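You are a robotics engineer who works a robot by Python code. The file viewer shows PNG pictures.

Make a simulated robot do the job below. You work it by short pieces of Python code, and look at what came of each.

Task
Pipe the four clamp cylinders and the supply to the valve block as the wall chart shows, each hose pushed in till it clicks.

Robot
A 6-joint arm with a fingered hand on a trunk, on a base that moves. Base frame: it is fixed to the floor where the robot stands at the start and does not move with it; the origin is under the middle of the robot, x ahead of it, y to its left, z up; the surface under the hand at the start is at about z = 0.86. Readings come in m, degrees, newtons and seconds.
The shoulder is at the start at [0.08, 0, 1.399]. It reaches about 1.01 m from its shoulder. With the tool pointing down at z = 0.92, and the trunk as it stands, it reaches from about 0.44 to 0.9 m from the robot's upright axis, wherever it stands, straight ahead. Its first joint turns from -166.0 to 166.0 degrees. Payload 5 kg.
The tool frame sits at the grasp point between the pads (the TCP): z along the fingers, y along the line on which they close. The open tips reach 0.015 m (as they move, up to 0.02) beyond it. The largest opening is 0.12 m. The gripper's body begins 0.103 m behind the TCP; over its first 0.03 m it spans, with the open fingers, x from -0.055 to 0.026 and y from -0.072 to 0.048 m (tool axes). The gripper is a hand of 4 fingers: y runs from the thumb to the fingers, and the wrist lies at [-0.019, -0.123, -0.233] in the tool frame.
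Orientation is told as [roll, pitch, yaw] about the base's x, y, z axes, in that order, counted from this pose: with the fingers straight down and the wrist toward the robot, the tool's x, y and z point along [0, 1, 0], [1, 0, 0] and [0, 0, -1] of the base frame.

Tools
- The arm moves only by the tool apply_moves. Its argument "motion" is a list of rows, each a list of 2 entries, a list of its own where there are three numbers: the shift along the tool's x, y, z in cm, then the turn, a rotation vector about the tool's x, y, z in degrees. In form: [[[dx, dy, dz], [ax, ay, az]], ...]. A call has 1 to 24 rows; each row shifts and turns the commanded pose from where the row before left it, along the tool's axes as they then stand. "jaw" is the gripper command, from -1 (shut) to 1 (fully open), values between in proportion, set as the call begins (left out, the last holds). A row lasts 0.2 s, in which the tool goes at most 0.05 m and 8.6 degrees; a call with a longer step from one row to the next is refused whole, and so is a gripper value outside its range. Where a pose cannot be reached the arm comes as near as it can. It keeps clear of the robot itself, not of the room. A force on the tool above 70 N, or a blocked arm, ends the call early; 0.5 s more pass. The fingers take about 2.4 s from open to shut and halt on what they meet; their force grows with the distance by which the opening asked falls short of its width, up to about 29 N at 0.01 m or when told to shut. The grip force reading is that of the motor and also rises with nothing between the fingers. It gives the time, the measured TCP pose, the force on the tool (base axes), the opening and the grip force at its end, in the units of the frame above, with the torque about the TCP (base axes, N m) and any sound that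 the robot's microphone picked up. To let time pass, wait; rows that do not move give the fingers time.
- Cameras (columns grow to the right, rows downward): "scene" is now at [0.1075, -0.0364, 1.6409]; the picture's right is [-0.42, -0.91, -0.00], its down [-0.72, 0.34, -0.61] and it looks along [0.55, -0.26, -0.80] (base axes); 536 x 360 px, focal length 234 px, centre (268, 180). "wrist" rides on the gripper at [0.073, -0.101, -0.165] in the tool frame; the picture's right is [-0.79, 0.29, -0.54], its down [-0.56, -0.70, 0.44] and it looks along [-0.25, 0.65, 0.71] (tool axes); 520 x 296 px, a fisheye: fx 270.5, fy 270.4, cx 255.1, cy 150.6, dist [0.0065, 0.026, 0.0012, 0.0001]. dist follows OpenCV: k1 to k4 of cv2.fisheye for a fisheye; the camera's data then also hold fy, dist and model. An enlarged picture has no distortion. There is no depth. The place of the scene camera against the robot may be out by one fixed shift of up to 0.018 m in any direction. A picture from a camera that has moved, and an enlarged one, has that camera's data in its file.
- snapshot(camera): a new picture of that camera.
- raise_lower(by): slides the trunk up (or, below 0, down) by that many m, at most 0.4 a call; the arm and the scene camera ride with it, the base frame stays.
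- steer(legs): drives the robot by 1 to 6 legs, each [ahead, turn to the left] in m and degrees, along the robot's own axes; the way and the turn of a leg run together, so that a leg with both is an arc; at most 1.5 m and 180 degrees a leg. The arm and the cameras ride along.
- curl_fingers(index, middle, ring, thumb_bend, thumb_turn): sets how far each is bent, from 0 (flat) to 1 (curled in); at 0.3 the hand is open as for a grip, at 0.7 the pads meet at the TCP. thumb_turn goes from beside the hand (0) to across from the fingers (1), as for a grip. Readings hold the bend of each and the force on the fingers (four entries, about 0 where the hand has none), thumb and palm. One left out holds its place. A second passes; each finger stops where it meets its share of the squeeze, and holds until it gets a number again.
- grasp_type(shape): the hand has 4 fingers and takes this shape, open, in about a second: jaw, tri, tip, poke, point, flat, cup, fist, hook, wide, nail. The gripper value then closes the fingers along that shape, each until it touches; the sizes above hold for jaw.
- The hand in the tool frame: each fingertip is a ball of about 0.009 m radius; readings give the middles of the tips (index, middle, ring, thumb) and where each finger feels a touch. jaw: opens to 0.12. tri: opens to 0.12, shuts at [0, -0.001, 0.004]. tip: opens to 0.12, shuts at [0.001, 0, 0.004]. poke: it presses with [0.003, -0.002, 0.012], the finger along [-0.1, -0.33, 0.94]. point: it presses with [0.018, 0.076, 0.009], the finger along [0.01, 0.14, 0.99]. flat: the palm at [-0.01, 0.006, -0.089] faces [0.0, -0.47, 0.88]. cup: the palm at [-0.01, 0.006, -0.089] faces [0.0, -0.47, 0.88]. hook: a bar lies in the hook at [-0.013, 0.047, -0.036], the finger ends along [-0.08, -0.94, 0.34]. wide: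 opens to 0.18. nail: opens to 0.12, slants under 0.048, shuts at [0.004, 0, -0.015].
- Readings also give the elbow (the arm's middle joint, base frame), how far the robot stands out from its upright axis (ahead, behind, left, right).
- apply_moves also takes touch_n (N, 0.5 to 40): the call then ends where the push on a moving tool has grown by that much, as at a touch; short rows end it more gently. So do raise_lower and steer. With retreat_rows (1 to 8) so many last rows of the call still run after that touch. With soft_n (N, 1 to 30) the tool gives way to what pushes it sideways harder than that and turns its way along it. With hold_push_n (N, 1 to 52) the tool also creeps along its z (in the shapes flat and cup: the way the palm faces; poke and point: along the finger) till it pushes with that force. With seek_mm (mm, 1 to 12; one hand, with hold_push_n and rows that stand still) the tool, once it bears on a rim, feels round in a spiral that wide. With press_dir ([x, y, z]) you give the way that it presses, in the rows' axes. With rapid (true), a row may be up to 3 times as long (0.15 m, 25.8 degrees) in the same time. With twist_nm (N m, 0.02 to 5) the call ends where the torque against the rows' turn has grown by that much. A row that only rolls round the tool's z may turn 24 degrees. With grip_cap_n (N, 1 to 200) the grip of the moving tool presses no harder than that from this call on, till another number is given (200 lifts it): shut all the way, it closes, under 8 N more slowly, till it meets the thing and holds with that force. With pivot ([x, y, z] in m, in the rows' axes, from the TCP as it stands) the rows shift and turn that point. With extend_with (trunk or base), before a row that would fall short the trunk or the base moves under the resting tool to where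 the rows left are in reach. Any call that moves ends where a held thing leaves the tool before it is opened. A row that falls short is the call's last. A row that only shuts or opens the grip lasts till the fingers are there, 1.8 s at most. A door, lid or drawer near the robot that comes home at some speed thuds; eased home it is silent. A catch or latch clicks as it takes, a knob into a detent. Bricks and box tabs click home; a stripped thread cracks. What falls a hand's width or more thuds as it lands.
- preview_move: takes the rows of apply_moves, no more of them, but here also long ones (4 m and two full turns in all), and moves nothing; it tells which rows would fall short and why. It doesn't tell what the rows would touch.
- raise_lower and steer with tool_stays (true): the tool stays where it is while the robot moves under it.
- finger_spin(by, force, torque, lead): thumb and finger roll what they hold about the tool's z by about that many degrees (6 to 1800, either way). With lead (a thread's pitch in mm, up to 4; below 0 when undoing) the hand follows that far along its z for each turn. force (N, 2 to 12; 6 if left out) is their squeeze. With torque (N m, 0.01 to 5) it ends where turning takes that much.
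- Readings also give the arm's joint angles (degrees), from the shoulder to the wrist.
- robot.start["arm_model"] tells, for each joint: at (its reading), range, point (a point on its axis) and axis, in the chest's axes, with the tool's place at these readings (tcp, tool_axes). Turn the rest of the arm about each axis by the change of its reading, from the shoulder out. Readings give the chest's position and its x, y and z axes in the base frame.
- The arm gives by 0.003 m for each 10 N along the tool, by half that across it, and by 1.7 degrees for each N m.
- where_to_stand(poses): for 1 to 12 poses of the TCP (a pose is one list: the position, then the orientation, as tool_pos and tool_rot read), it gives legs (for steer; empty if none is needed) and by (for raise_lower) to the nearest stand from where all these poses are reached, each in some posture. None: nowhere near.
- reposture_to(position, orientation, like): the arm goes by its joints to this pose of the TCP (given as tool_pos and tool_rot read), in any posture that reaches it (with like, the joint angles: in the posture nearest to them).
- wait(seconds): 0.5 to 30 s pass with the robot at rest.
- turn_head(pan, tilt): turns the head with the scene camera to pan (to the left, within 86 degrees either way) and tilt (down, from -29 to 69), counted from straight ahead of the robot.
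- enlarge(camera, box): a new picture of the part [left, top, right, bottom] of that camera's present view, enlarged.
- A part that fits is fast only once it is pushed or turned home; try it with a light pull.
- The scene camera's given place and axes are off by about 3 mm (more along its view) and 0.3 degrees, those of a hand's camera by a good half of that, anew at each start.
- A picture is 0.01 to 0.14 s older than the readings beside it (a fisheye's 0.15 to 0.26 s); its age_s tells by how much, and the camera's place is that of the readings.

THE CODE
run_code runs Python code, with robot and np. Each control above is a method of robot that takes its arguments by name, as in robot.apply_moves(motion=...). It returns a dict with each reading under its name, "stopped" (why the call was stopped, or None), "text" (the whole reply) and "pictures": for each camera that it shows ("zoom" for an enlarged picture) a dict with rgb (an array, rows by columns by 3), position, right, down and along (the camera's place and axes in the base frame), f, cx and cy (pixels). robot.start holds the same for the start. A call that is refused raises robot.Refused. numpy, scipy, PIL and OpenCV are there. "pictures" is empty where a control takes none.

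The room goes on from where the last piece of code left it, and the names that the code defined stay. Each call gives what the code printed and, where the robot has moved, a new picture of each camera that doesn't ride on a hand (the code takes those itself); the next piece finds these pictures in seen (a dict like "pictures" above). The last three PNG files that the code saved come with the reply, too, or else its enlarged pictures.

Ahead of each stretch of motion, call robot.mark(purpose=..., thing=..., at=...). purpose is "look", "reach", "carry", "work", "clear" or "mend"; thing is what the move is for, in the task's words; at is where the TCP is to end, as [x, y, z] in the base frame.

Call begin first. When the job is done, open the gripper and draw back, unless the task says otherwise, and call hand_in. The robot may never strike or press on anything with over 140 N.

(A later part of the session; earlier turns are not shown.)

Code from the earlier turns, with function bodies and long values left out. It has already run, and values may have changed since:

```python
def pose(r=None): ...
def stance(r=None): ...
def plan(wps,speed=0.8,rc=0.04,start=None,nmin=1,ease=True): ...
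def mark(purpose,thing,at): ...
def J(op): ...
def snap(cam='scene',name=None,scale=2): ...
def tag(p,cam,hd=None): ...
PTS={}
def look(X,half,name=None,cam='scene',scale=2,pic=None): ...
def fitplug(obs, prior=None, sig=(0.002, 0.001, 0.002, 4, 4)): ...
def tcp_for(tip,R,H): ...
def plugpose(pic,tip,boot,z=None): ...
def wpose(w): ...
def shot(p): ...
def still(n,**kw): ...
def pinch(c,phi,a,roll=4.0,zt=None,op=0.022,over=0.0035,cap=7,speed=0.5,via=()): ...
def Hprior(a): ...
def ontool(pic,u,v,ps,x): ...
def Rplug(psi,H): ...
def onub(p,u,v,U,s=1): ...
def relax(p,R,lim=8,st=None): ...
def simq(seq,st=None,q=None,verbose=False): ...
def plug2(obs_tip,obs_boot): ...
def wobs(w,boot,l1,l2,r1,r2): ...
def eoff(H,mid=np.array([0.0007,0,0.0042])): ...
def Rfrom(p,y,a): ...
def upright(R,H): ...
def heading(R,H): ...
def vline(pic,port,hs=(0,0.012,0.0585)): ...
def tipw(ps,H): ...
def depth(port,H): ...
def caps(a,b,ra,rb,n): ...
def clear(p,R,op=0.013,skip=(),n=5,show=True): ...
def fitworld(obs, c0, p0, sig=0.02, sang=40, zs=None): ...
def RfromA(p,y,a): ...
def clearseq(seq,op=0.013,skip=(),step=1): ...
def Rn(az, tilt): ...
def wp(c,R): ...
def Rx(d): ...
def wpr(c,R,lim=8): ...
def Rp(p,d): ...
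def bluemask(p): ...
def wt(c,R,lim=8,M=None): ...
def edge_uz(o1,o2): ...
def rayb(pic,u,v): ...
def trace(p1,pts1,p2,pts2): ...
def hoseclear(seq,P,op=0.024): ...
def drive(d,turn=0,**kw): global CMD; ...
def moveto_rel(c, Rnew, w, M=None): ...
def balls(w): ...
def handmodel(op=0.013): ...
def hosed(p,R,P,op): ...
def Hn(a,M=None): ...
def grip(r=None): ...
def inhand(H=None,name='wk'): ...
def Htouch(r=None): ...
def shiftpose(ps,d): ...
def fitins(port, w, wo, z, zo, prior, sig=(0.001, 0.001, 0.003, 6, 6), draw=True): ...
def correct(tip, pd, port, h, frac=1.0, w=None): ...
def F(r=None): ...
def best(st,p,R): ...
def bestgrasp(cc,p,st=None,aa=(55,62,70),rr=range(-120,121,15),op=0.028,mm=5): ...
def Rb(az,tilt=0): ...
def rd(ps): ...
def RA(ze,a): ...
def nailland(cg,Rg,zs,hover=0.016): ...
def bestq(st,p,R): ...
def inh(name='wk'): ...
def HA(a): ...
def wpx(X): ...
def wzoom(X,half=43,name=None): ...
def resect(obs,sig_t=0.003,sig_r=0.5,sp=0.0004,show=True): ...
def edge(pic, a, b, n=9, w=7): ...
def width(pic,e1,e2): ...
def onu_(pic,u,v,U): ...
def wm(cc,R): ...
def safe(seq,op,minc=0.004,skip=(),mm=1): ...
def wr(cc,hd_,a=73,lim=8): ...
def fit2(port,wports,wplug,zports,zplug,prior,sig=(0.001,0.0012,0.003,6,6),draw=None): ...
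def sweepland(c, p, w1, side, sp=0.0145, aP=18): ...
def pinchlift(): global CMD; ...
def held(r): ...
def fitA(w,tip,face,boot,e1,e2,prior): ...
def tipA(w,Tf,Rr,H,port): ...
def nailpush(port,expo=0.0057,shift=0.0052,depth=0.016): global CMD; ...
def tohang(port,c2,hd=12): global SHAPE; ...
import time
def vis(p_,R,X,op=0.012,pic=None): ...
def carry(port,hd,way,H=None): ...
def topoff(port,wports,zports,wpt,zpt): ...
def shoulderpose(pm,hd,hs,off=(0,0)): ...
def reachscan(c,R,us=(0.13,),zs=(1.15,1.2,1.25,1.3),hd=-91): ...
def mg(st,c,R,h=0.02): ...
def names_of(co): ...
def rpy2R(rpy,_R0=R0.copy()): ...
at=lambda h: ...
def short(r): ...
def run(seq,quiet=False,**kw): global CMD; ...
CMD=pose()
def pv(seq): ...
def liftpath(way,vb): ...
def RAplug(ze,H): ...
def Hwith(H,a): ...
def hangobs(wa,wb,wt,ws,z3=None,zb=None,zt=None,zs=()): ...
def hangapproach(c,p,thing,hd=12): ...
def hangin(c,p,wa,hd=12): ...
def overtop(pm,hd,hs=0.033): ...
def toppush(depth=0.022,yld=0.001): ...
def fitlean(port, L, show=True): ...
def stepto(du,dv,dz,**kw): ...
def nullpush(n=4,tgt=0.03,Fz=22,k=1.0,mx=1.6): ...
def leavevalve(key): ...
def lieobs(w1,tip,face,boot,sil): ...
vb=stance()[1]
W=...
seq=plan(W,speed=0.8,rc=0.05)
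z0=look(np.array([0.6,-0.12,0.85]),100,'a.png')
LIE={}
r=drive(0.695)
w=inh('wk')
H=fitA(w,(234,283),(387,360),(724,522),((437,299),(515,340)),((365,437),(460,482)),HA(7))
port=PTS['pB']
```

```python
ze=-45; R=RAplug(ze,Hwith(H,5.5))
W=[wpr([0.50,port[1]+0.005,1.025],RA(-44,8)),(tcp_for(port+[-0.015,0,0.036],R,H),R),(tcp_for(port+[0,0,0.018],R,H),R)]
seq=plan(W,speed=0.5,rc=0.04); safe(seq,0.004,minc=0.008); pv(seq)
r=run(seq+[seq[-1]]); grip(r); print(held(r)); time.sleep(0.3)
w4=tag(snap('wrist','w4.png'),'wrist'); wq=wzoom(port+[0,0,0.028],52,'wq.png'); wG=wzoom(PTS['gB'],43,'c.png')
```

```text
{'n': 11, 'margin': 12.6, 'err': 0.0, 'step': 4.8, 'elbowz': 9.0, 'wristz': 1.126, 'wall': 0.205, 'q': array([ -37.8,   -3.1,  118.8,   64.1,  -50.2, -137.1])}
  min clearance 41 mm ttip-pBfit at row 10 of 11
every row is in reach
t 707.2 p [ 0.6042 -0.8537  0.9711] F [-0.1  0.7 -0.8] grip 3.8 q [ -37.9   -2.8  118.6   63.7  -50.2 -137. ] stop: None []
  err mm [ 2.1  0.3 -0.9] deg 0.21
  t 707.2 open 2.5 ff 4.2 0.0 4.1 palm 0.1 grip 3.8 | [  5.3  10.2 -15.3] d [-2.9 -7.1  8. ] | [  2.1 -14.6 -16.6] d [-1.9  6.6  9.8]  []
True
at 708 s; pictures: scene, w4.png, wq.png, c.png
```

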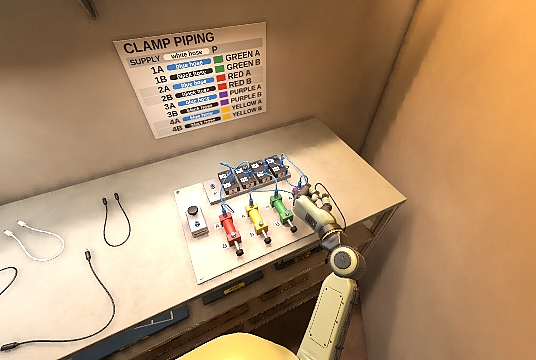

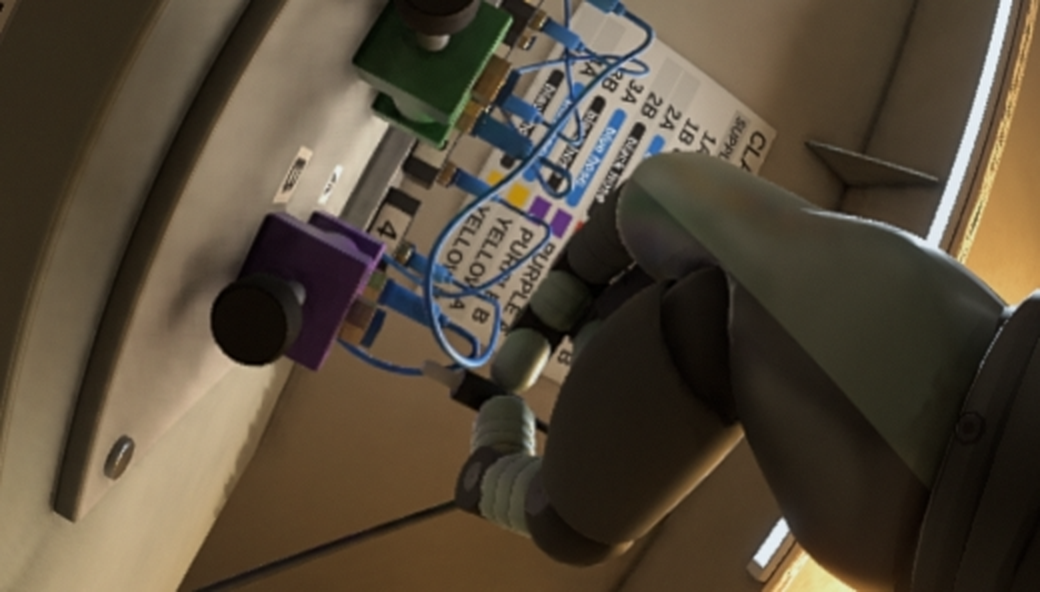

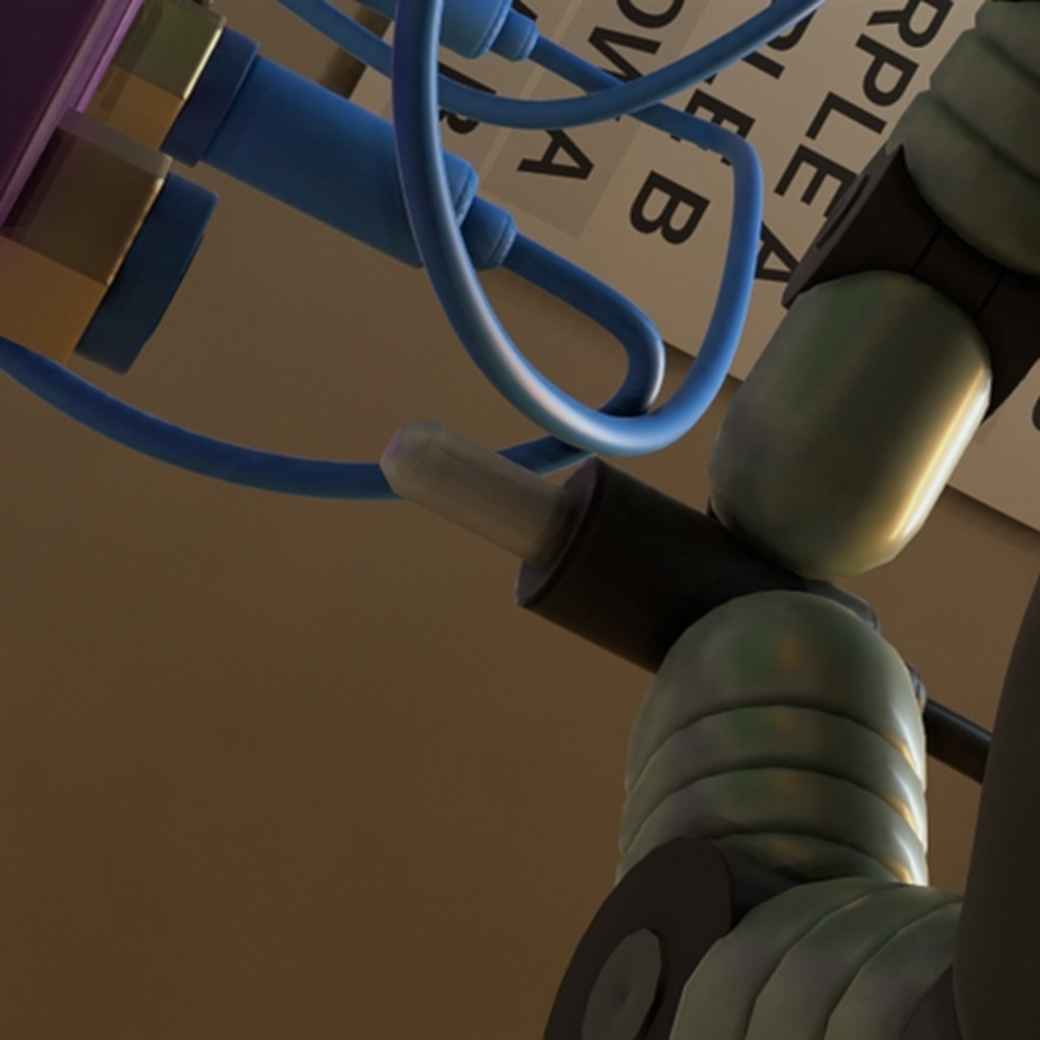

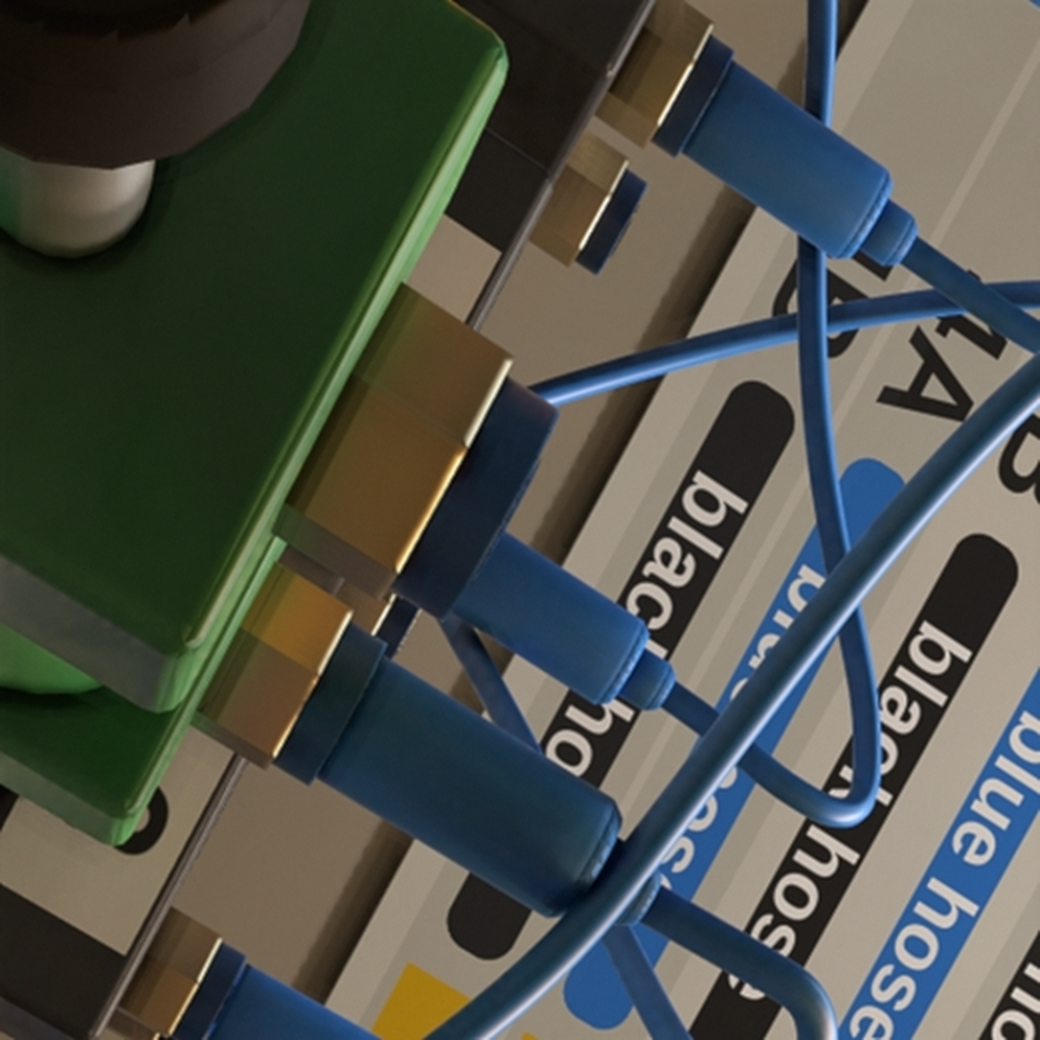

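```python
Tf,Rr=resect([(wq,'pB',171.5,286),(wq,'pA',226,105.5),(wG,'gB',499,513.5),(wG,'gA',347.5,714),(wG,'1A',704.5,104.5),(wG,'1B',622,228.5)])
H=fitA(wq,(394,451),(557,531),(917,706),((612,465),(698,510)),((537,615),(643,665)),H)
tip,pd=tipA(wq,Tf,Rr,H,port)
HH=H; tg=correct(tip,pd,port+[-0.0007,0,0],0.003,frac=1.0); seq=plan([tg],speed=0.3); safe(seq,0.004,minc=0.004); clear(tg[0]+[0,0,-0.012],tg[1],0.004)
```

```text
cam shift mm [-0.6 -1.1  2.5] sd [0.8 0.5 0.7] rot deg [-0.12  0.12 -0.3 ] res [0.  0.1 0.2 0.2 0.1 0.1]
C [ 0.0067 -0.003  -0.0084] a 176.2 yaw -5.0 res [-0.5 -0.3 -0.1  0.1 -0.1 -0.4 -0.9  0.5 -0.1  1.  -0.7 -0.4 -0.2 -0.1  0.2 -0.1 -0.2 -0.   0.3  0.7]
   dist by size 0.1947 model 0.1956
tip-port [ 1.3 -4.3 19.6] dir [-0.031  0.016 -0.999]
{'n': 2, 'margin': 27.8, 'err': 0.0, 'step': 3.7, 'elbowz': 9.0, 'wristz': 0.991, 'wall': 0.342, 'q': array([ -37.8,   -4.9,  116.4,   69.5,  -47.7, -144.2])}
  min clearance 24 mm ttip-pBfit at row 1 of 2
  clear: ['ttip-pBfit 13', 'itip-pBfit 16', 'index-gBfit 21', 'index-gBblk 24', 'ttip-pBblk 24']
at 708 s; pictures: none, as the robot has not moved
```

```python
r=run(seq+[seq[-1]]); grip(r); print(held(r)); time.sleep(0.2)
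w4=tag(snap('wrist'),'wrist'); wG=wzoom(PTS['gB'],43,'c.png'); wq=wzoom(port+[0,0,0.02],48,'wq.png')
```

```text
t 710.1 p [ 0.5985 -0.849   0.9551] F [-0.8  0.   0.8] grip 4.6 q [ -37.9   -4.9  116.4   69.1  -47.6 -144. ] stop: None []
  err mm [-0.5  0.2 -0.6] deg 0.27
  t 710.1 open 2.5 ff 3.9 0.0 3.8 palm 0.0 grip 4.6 | [  5.3  10.2 -15.3] d [-3.1 -7.   6.8] | [  2.1 -14.6 -16.6] d [-1.5  6.6  8.5]  []
True
at 710 s; pictures: scene, c.png, wq.png
```

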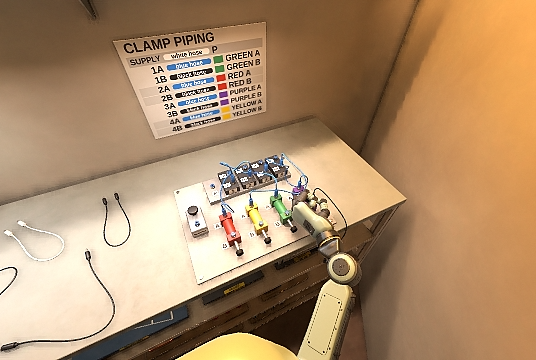

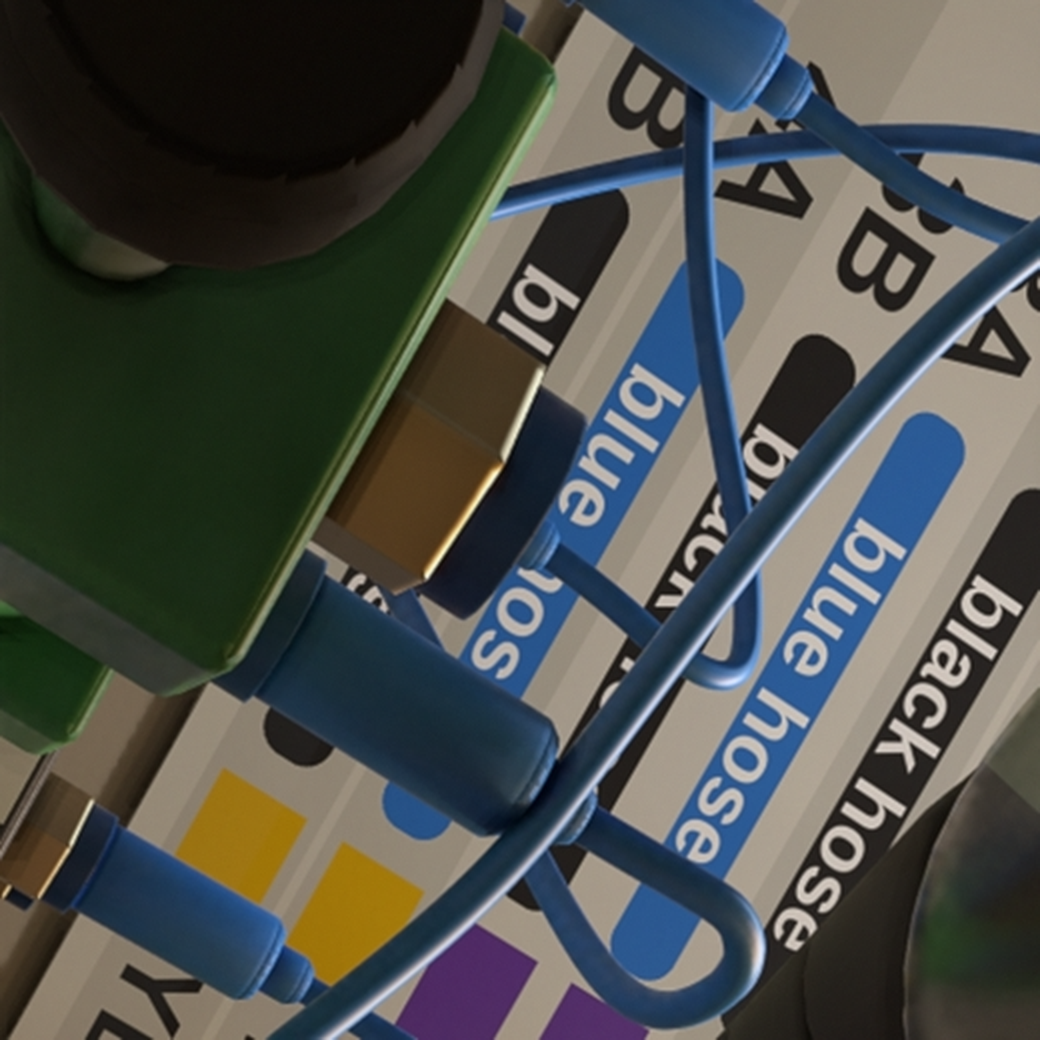

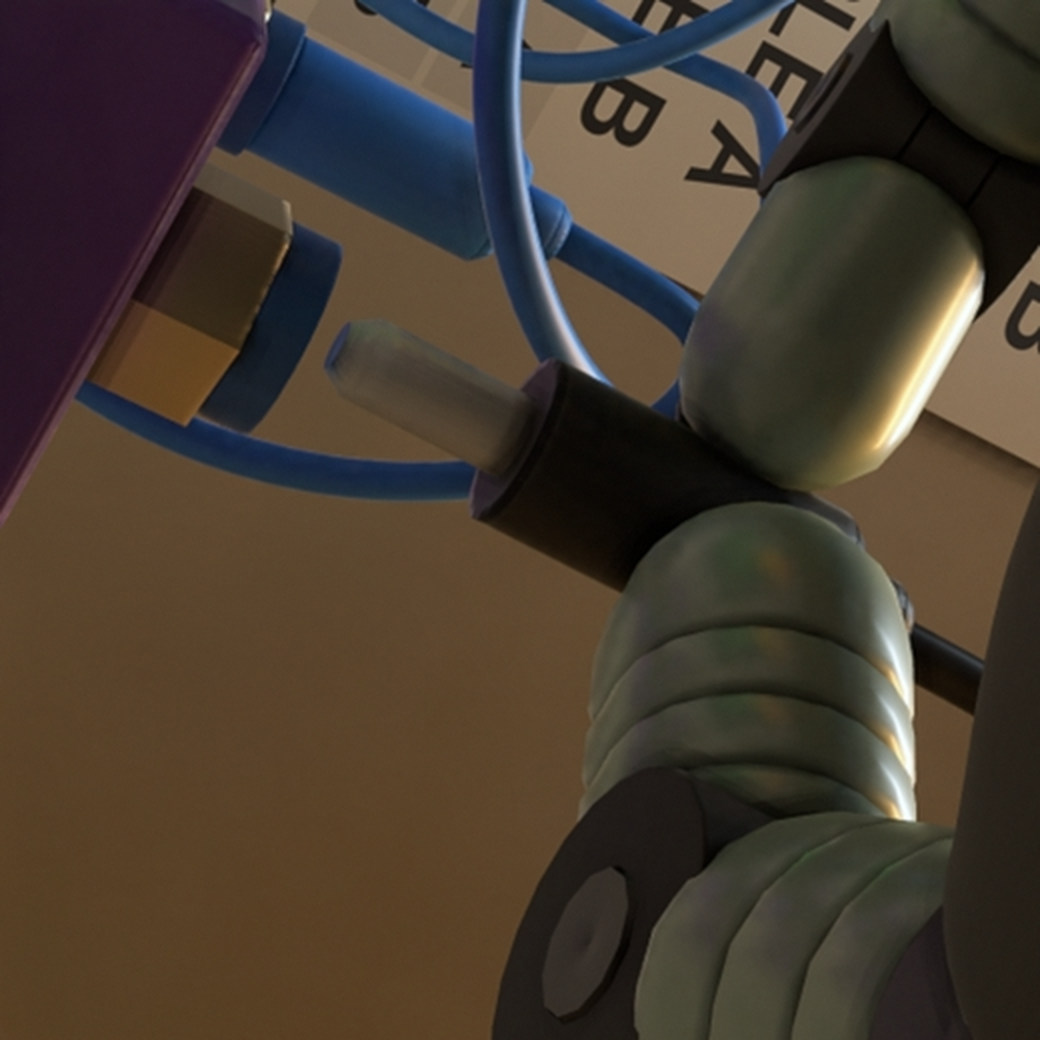

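```python
Tf,Rr=resect([(wq,'pB',293.5,340.5),(wq,'pA',270.5,90.5),(wG,'gB',524,519),(wG,'3A',93,865)])
H=fitA(wq,(338,350),(514,438),(903,622),((572,367),(663,414)),((492,528),(608,584)),H)
tip,pd=tipA(wq,Tf,Rr,H,port)
def nailin(port,tip,pd,H,thing,bias=-0.0006,yld=0.0012,dep=0.0135):
    global HH
    HH=H; tg=correct(tip,pd,port+[bias,0,0],0.0025,frac=0.0); z0_=pose()[0][2]
    assert np.linalg.norm((tip-port)[:2])<0.003
    mark('work',thing,tg[0]+[0,0,-0.015])
    seq=[tg]+[(tg[0]+[-yld*max(0,k-2)/4,0,-dep*k/6],tg[1]) for k in range(1,7)]
    r=run(seq,touch_n=6); grip(r); print(F(r),'tip depth',(z0_-pose()[0][2])-(tip-port)[2]); time.sleep(0.25); return r
r=nailin(port,tip,pd,H,'first black hose into purple B')
w4=tag(snap('wrist'),'wrist'); wq=wzoom(port+[0,0,0.015],48,'wq.png')
```

```text
cam shift mm [ 0.1 -1.3  0.7] sd [1.  0.7 0.7] rot deg [-0.14  0.13 -0.34] res [0.  0.1 0.  0.1]
C [ 0.0069 -0.0029 -0.0084] a 176.6 yaw -5.6 res [ 0.   0.   0.   0.1 -0.1 -0.8 -0.8  0.3  0.1  0.9 -0.6 -0.8 -0.2 -0.3  0.7 -0.2 -0.7 -0.   0.5  0.9]
   dist by size 0.1945 model 0.1954
tip-port [-1.8  1.1  2.4] dir [-0.013  0.002 -1.   ]
t 712.1 p [ 0.6005 -0.8495  0.9418] F [ 0.  -0.1  1.1] grip 4.6 q [ -37.8   -5.1  114.6   71.   -47.  -146.7] stop: None []
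  err mm [ 1.5  0.8 -0.5] deg 0.27
  t 712.1 open 2.1 ff 6.6 0.1 6.1 palm 0.0 grip 4.6 | [  5.3   9.3 -13.5] d [-5.8 -6.4  6.8] | [  3.  -15.2 -16.2] d [-5.   5.9 10.1]  []
[ 0.  -0.1  1.1] tip depth 0.010900853909217578
at 712 s; pictures: scene, wq.png
```

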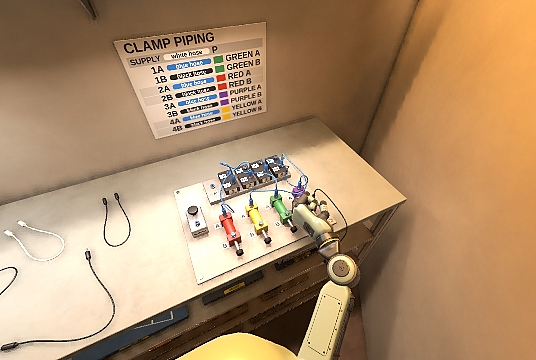

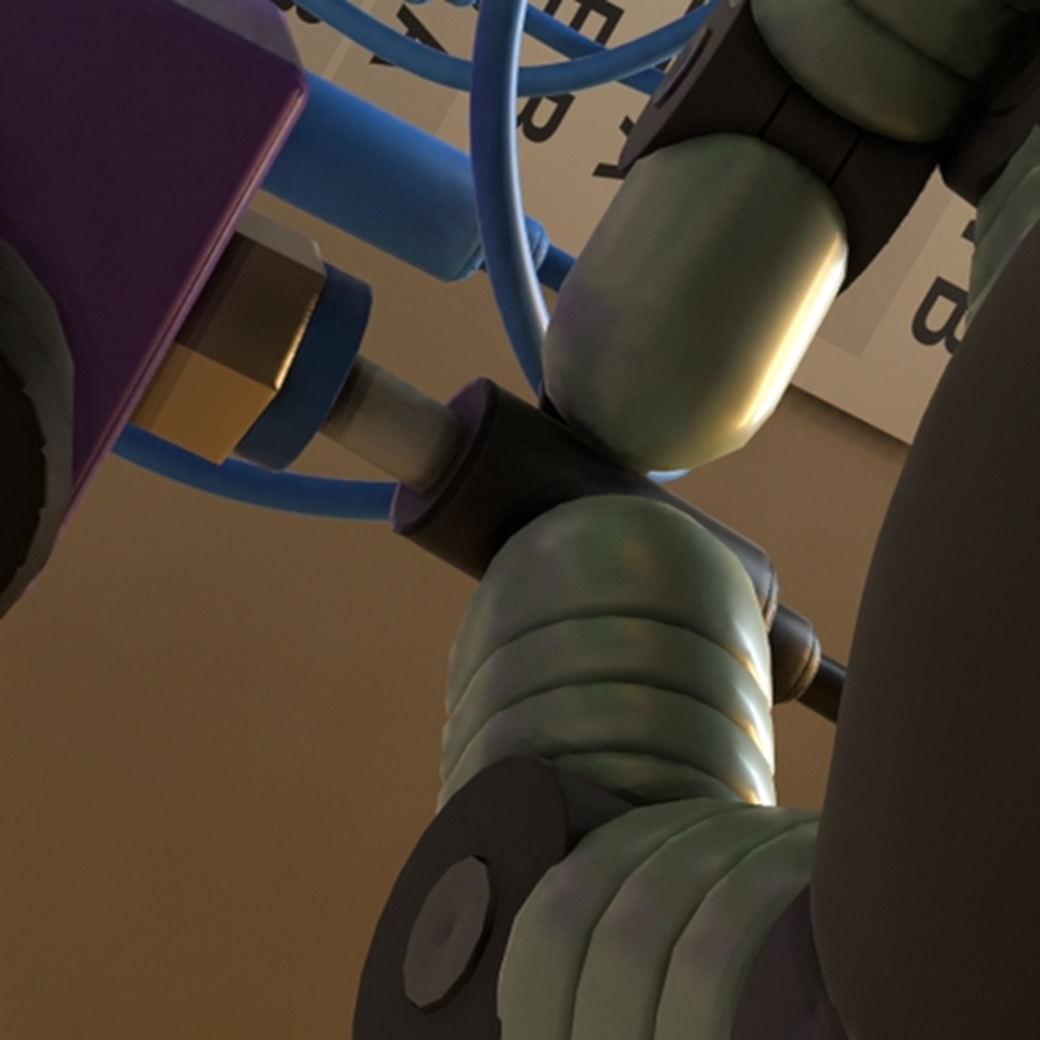

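```python
H2=fitplug([(wq,wpose(wq),'pt',440,457,0.032),(wq,wpose(wq),'pt',815,662,0.0)]+[(wq,wpose(wq),'sil',*q,0.0061) for q in ((500,385),(542,409),(745,545),(402,536),(476,577))],prior=(H[0]-H[1]*0.005,H[1]),sig=(0.003,0.0012,0.003,8,6))
Tf,Rr=resect([(wq,'pB',324,378)],sig_t=0.001,sig_r=0.3)
tip2,pd2=tipA(wq,Tf,Rr,H2,port)
x=fitlean(port,[(wq,(324,378),[('pt',440,457,0.032),('pt',815,662,0.0)]+[('sil',*q,0.0061) for q in ((500,385),(542,409),(745,545),(402,536),(476,577))])])
```

```text
C [ 0.0016 -0.003  -0.007 ] a 176.8 yaw -1.1 res [-0.6 -0.5 -0.   0.   0.7  0.4  0.2  0.  -1.6 -0.5 -0.6  0.6  0.8 -2.8  0.1 -0. ]
cam shift mm [-0.3 -0.5  0.9] sd [1.  0.8 0.8] rot deg [-0.03 -0.28 -0.17] res [0.2]
tip-port [ 1.5 -0.6 -4.3] dir [ 0.046  0.061 -0.997]
face mm [-0.5 -1.1  9.9] lean deg [-1.8 -5. ] sd [1.6 0.4 0.6] [2.5 0.8] maxres 2.5
at 712 s; pictures: none, as the robot has not moved
```

```python
zh=CMD[1][:,2].copy(); zh[2]=0; zh/=np.linalg.norm(zh)
mark('mend','black hose plug slipping at purple B',CMD[0]+zh*0.0045)
pa,Ra=CMD
r=run([(pa,Ra),(pa+zh*0.002,Ra),(pa+zh*0.0045,Ra)],jaw=J(0.018),quiet=True); grip(r)
time.sleep(0.2); w4=tag(snap('wrist'),'wrist'); wq=wzoom(port+[0,0,0.015],48,'wq.png')
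```

```text
t 714.1 open 18.9 ff 0.0 0.1 0.0 palm 0.0 grip 0.1 | [  4.6  17.7 -15.3] | [  2.1 -19.8 -16. ]  []
at 714 s; pictures: scene, wq.png
```

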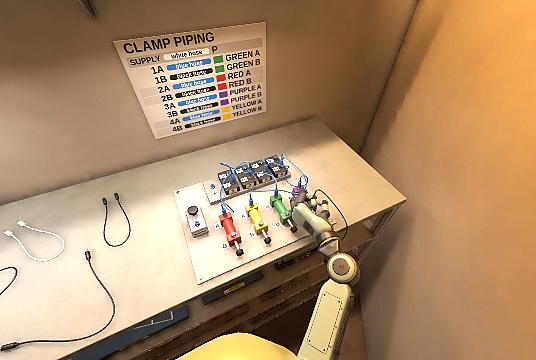

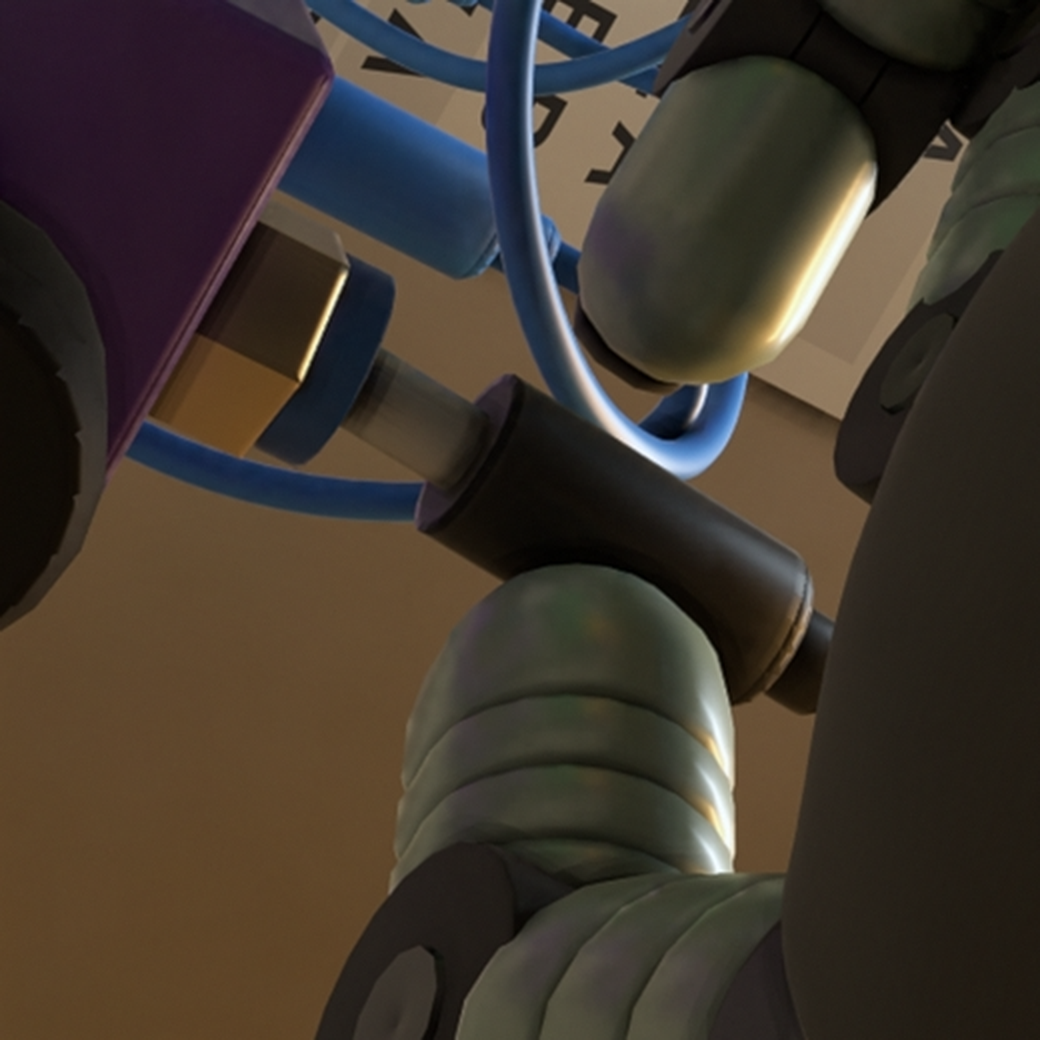

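```python
ob=[('pt',467,453,0.032),('pt',773,631,0.0062)]+[('sil',*q,0.0061) for q in ((525,382),(660,468),(795,552),(425,532),(500,578),(735,699))]
x=fitlean(port,[(wq,(347,372),ob)])
H2=fitplug([(wq,wpose(wq),*q) for q in ob],prior=(H2[0]-[0,0,0.0045],H2[1]),sig=(0.003,0.002,0.002,8,6))
Tf,Rr=resect([(wq,'pB',347,372)],sig_t=0.001,sig_r=0.3)
tip2,pd2=tipA(wq,Tf,Rr,H2,port)
```

```text
face mm [ 1.3 -1.8 10.9] lean deg [-1.  -3.8] sd [1.6 0.4 0.6] [3.  0.8] maxres 3.0
C [ 0.0001 -0.0025 -0.0109] a 175.6 yaw -0.3 res [-0.2  0.2 -0.8 -0.1  0.1 -0.1  0.1 -0.1  0.  -0.3  0.2  0.6 -0.8 -1.7 -0.2  0.5 -2.1]
cam shift mm [-0.3 -1.   0.4] sd [1.  0.7 0.7] rot deg [ 0.05 -0.13 -0.31] res [0.2]
tip-port [ 2.7 -0.9 -3.7] dir [ 0.069  0.055 -0.996]
at 714 s; pictures: none, as the robot has not moved
```

```python
pa,Ra=CMD
r=run([(pa,Ra)]*3,jaw=-1,grip_cap_n=9,quiet=True); grip(r)
r=run([(pa+[0,0.001,0.0003],Ra),(pa+[0,0.0018,0.0006],Ra)]); grip(r); print(F(r))
time.sleep(0.2); w4=tag(snap('wrist'),'wrist'); wq=wzoom(port+[0,0,0.015],48,'wq.png')
```

```text
t 716.0 open 4.5 ff 7.7 0.0 7.6 palm 0.0 grip 8.6 | [  5.3   9.5 -14.7] d [-5.2 -5.8  8.1] | [  3.4 -15.  -16.1] d [-4.3  6.4  9.1]  []
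t 716.8 p [ 0.6032 -0.8503  0.9432] F [ 1.4 -0.6  0.3] grip 9.1 q [ -38.2   -4.8  114.2   70.7  -46.6 -146.5] stop: None []
  err mm [1.  1.3 0.3] deg 0.27
  t 716.8 open 4.3 ff 7.4 0.1 7.9 palm 0.1 grip 9.1 | [  5.3   9.5 -14.7] d [-5.1 -6.   7.9] | [  3.4 -15.  -16.1] d [-5.5  7.8  9.6]  []
[ 1.4 -0.6  0.3]
at 717 s; pictures: scene, wq.png
```

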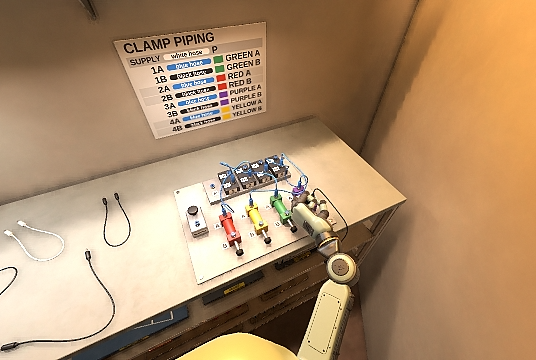

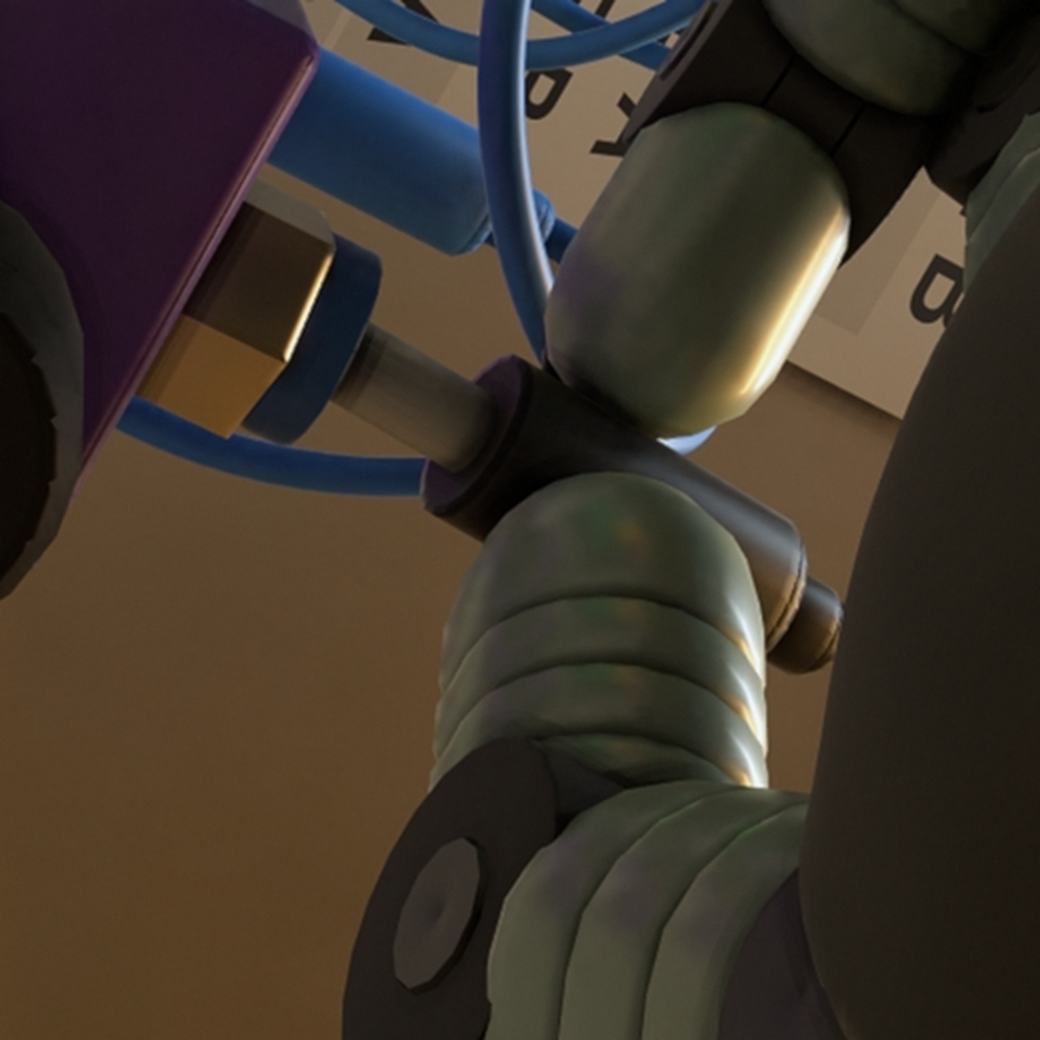

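```python
from PIL import Image
def bright(pic,name,g=0.5,scale=2):
    a=pic['rgb'].astype(float)/255; a=(a/np.percentile(a,99.5)).clip(0,1)**g
    im=Image.fromarray((a*255).astype(np.uint8)); im.resize((im.width*scale,im.height*scale),Image.BICUBIC).save(name)
wz=wzoom(port+[0,0,0.008],22); bright(wz,'a.png')
print(rayb(wz,520,520))
```

```text
(array([ 0.4145, -0.8009,  0.874 ]), array([ 0.9287, -0.2494,  0.2745]))
at 717 s; pictures: a.png
```

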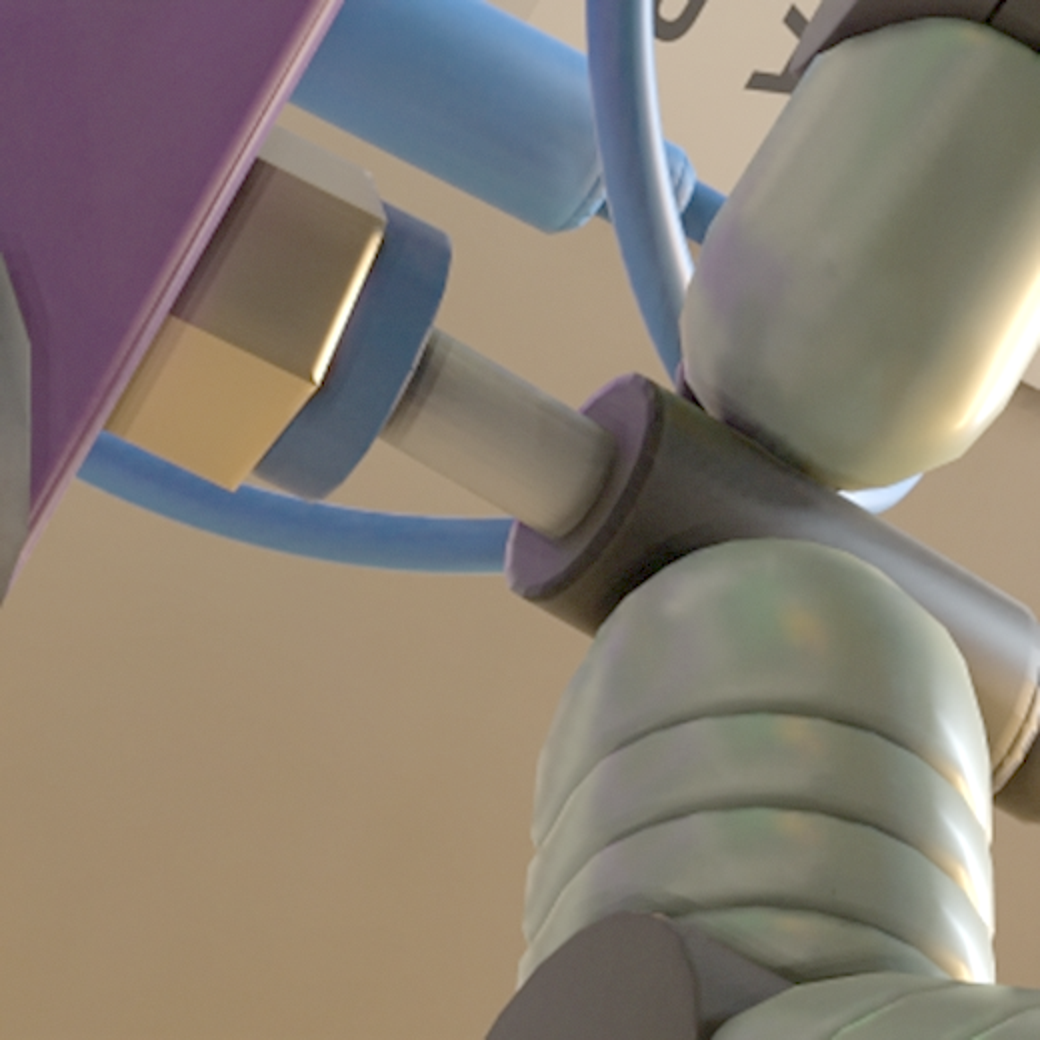

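```python
mark('work','first black hose into purple B',CMD[0]+[0,0,-0.01])
pa,Ra=CMD; za=pose()[0][2]; d=np.array([-0.0016,0.0017,0])
r=run([(pa+d*0.5,Ra),(pa+d,Ra),(pa+d,Ra)]+[(pa+d+[0,0,-0.002*k],Ra) for k in range(1,5)],touch_n=6); grip(r); print(F(r),'down',za-pose()[0][2])
time.sleep(0.2); w4=tag(snap('wrist'),'wrist'); wz=wzoom(port+[0,0,0.012],40); bright(wz,'a.png',0.6)
```

```text
t 718.7 p [ 0.6016 -0.8499  0.936 ] F [ 1.1 -0.8  1.4] grip 8.8 q [ -38.1   -5.3  113.4   71.9  -46.3 -148.2] stop: None []
  err mm [1.  0.  1.1] deg 0.27
  t 718.7 open 3.7 ff 7.1 0.1 7.2 palm 0.0 grip 8.8 | [  5.3   9.5 -14.7] d [-4.9 -5.8  7.9] | [  1.7 -14.8 -17.2] d [-3.4  7.1 10.6]  []
[ 1.1 -0.8  1.4] down 0.007199999999999984
at 719 s; pictures: scene, a.png
```

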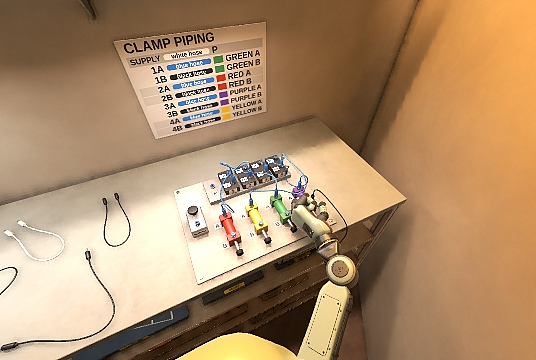

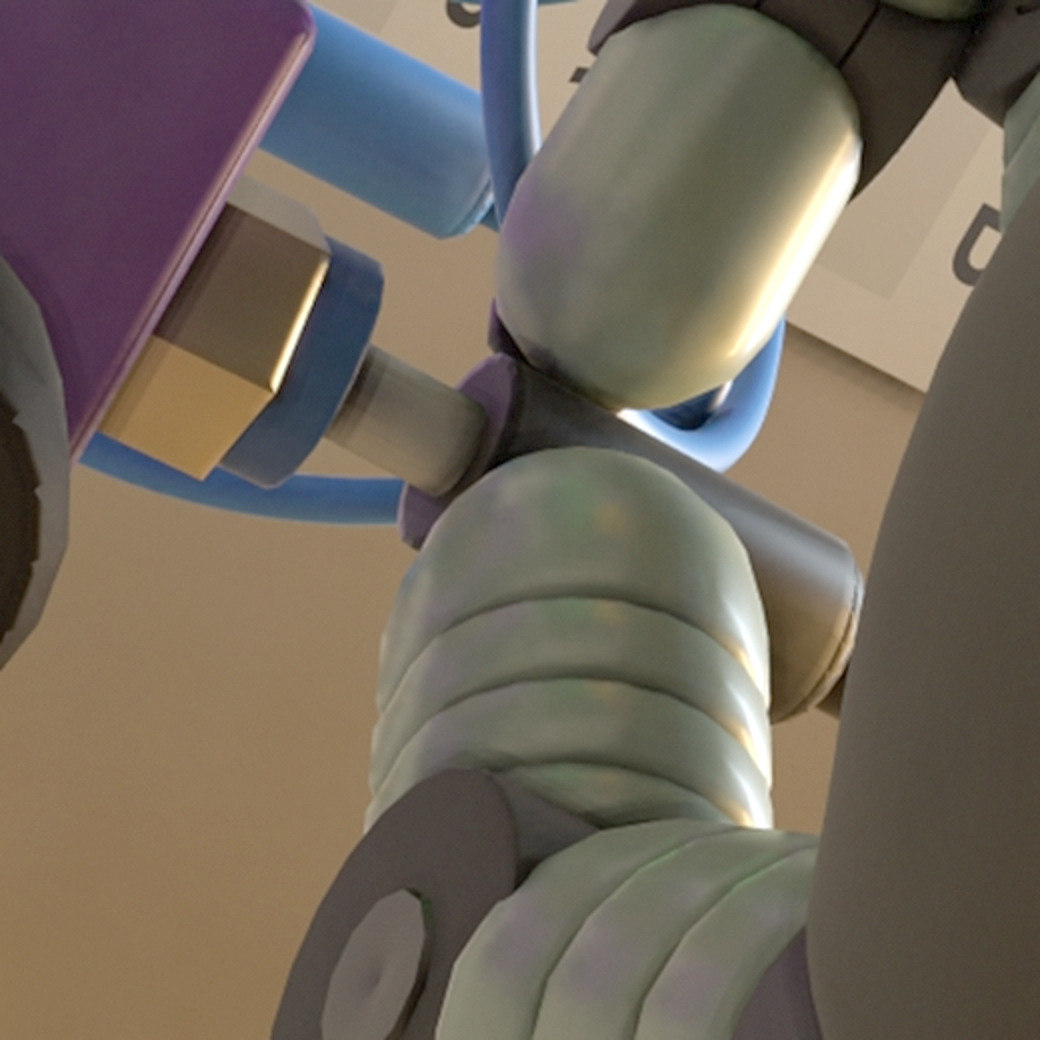

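```python
ob=[('pt',455,450,0.032),('pt',813,633,0.0062)]+[('sil',*q,0.0061) for q in ((520,362),(700,458),(845,540),(775,722))]
H2=fitplug([(wz,wpose(wz),*q) for q in ob],prior=(np.array([-0.005,-0.003,-0.008]),H[1]),sig=(0.003,0.001,0.004,8,3))
Tf,Rr=resect([(wz,'pB',328,377)],sig_t=0.001,sig_r=0.3); tip2,pd2=tipA(wz,Tf,Rr,H2,port)
P_,R_=pose(); zh=CMD[1][:,2].copy(); zh[2]=0; zh/=np.linalg.norm(zh); yh=np.cross([0,0,1],zh)
mid=P_+R_@np.array([0.0047,-0.0016,-0.0154]); pl=P_+R_@H2[0]
print('plug-mid',(pl-mid)@zh,(pl-mid)@yh,'port-mid',(port-Tf(mid))@zh,(port-Tf(mid))@yh)
```

```text
C [-0.0043 -0.0026 -0.0087] a 178.5 yaw -5.2 res [ 0.3  0.5  0.2  0.2  0.1  0.2  0.1  0.   0.1 -0.1  0.1  0.3  0.  -1.  -1.1]
cam shift mm [-0.3 -0.5  0.6] sd [1.  0.8 0.8] rot deg [-0.01 -0.21 -0.17] res [0.1]
tip-port [-1.1  0.1 -5.9] dir [-0.026  0.028 -0.999]
plug-mid 0.007246377911856222 -0.0018187625230431193 port-mid 0.00816313585586534 -0.002369360963458056
at 719 s; pictures: none, as the robot has not moved
```

```python
def nailpush(port,expo=0.0057,shift=0.0052,depth=0.016,side=0.0):
    global CMD
    pa,Ra=pose(); zh=CMD[1][:,2].copy(); zh[2]=0; zh/=np.linalg.norm(zh); yh=np.cross([0,0,1],zh)
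    p1=np.array([CMD[0][0],CMD[0][1],pa[2]])
    r=run([(p1+[0,0,-0.0005],CMD[1])]*3,jaw=J(0.02),quiet=True); grip(r)
    zt=port[2]+expo+0.0335-(CMD[1]@np.array([0.0047,-0.0016,-0.0154]))[2]; p2=p1+zh*shift+yh*side; p2[2]=zt; print('rise',zt-pa[2])
    r=run(plan([(p2,CMD[1])],speed=0.25,start=CMD),quiet=True)
    if r['stopped']: return r
    r=run([(p2,CMD[1])]*4,jaw=-1,grip_cap_n=12,quiet=True); grip(r)
    r=run([(p2+[0,0,-z_],CMD[1]) for z_ in np.linspace(0,depth,9)[1:]],touch_n=24); grip(r); print(F(r),'descended',p2[2]-pose()[0][2]); return r
r=nailpush(port,expo=0.0085,shift=0.0072,depth=0.019,side=-0.0012); time.sleep(0.25)
w4=tag(snap('wrist'),'wrist'); wz=wzoom(port+[0,0,0.02],48); bright(wz,'a.png',0.6)
```

```text
t 720.4 open 21.5 ff 0.0 0.0 0.1 palm 0.1 grip 0.0 | [  4.1  20.  -15.7] | [  3.1 -19.9 -16. ]  []
rise 0.028790440967897957
  t 723.6 open 0.2 ff 0.4 0.0 0.6 palm 0.0 grip 5.4 | [  6.4   5.8 -14.2] d [ 5.3 -3.6  0.4] | [  3.1 -11.  -16.4] d [7.5 3.3 2.4]  []
t 725.6 p [ 0.6057 -0.8532  0.9529] F [ 2.9  4.2 19.1] grip 11.8 q [ -38.2   -3.8  114.7   69.8  -47.  -144.8] stop: None [('heard', 'snap')]
  err mm [0.8 2.6 7.1] deg 0.15
  t 725.6 open 0.2 ff 16.7 0.0 2.0 palm 0.0 grip 11.8 | [  8.    5.4 -13. ] d [ 3.3 -4.6 -0.1] | [  1.7  -9.  -16.7] d [8.7 0.1 2.4]  [('heard', 'snap')]
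[ 2.9  4.2 19.1] descended 0.011890440967898042
at 726 s; pictures: scene, a.png
```

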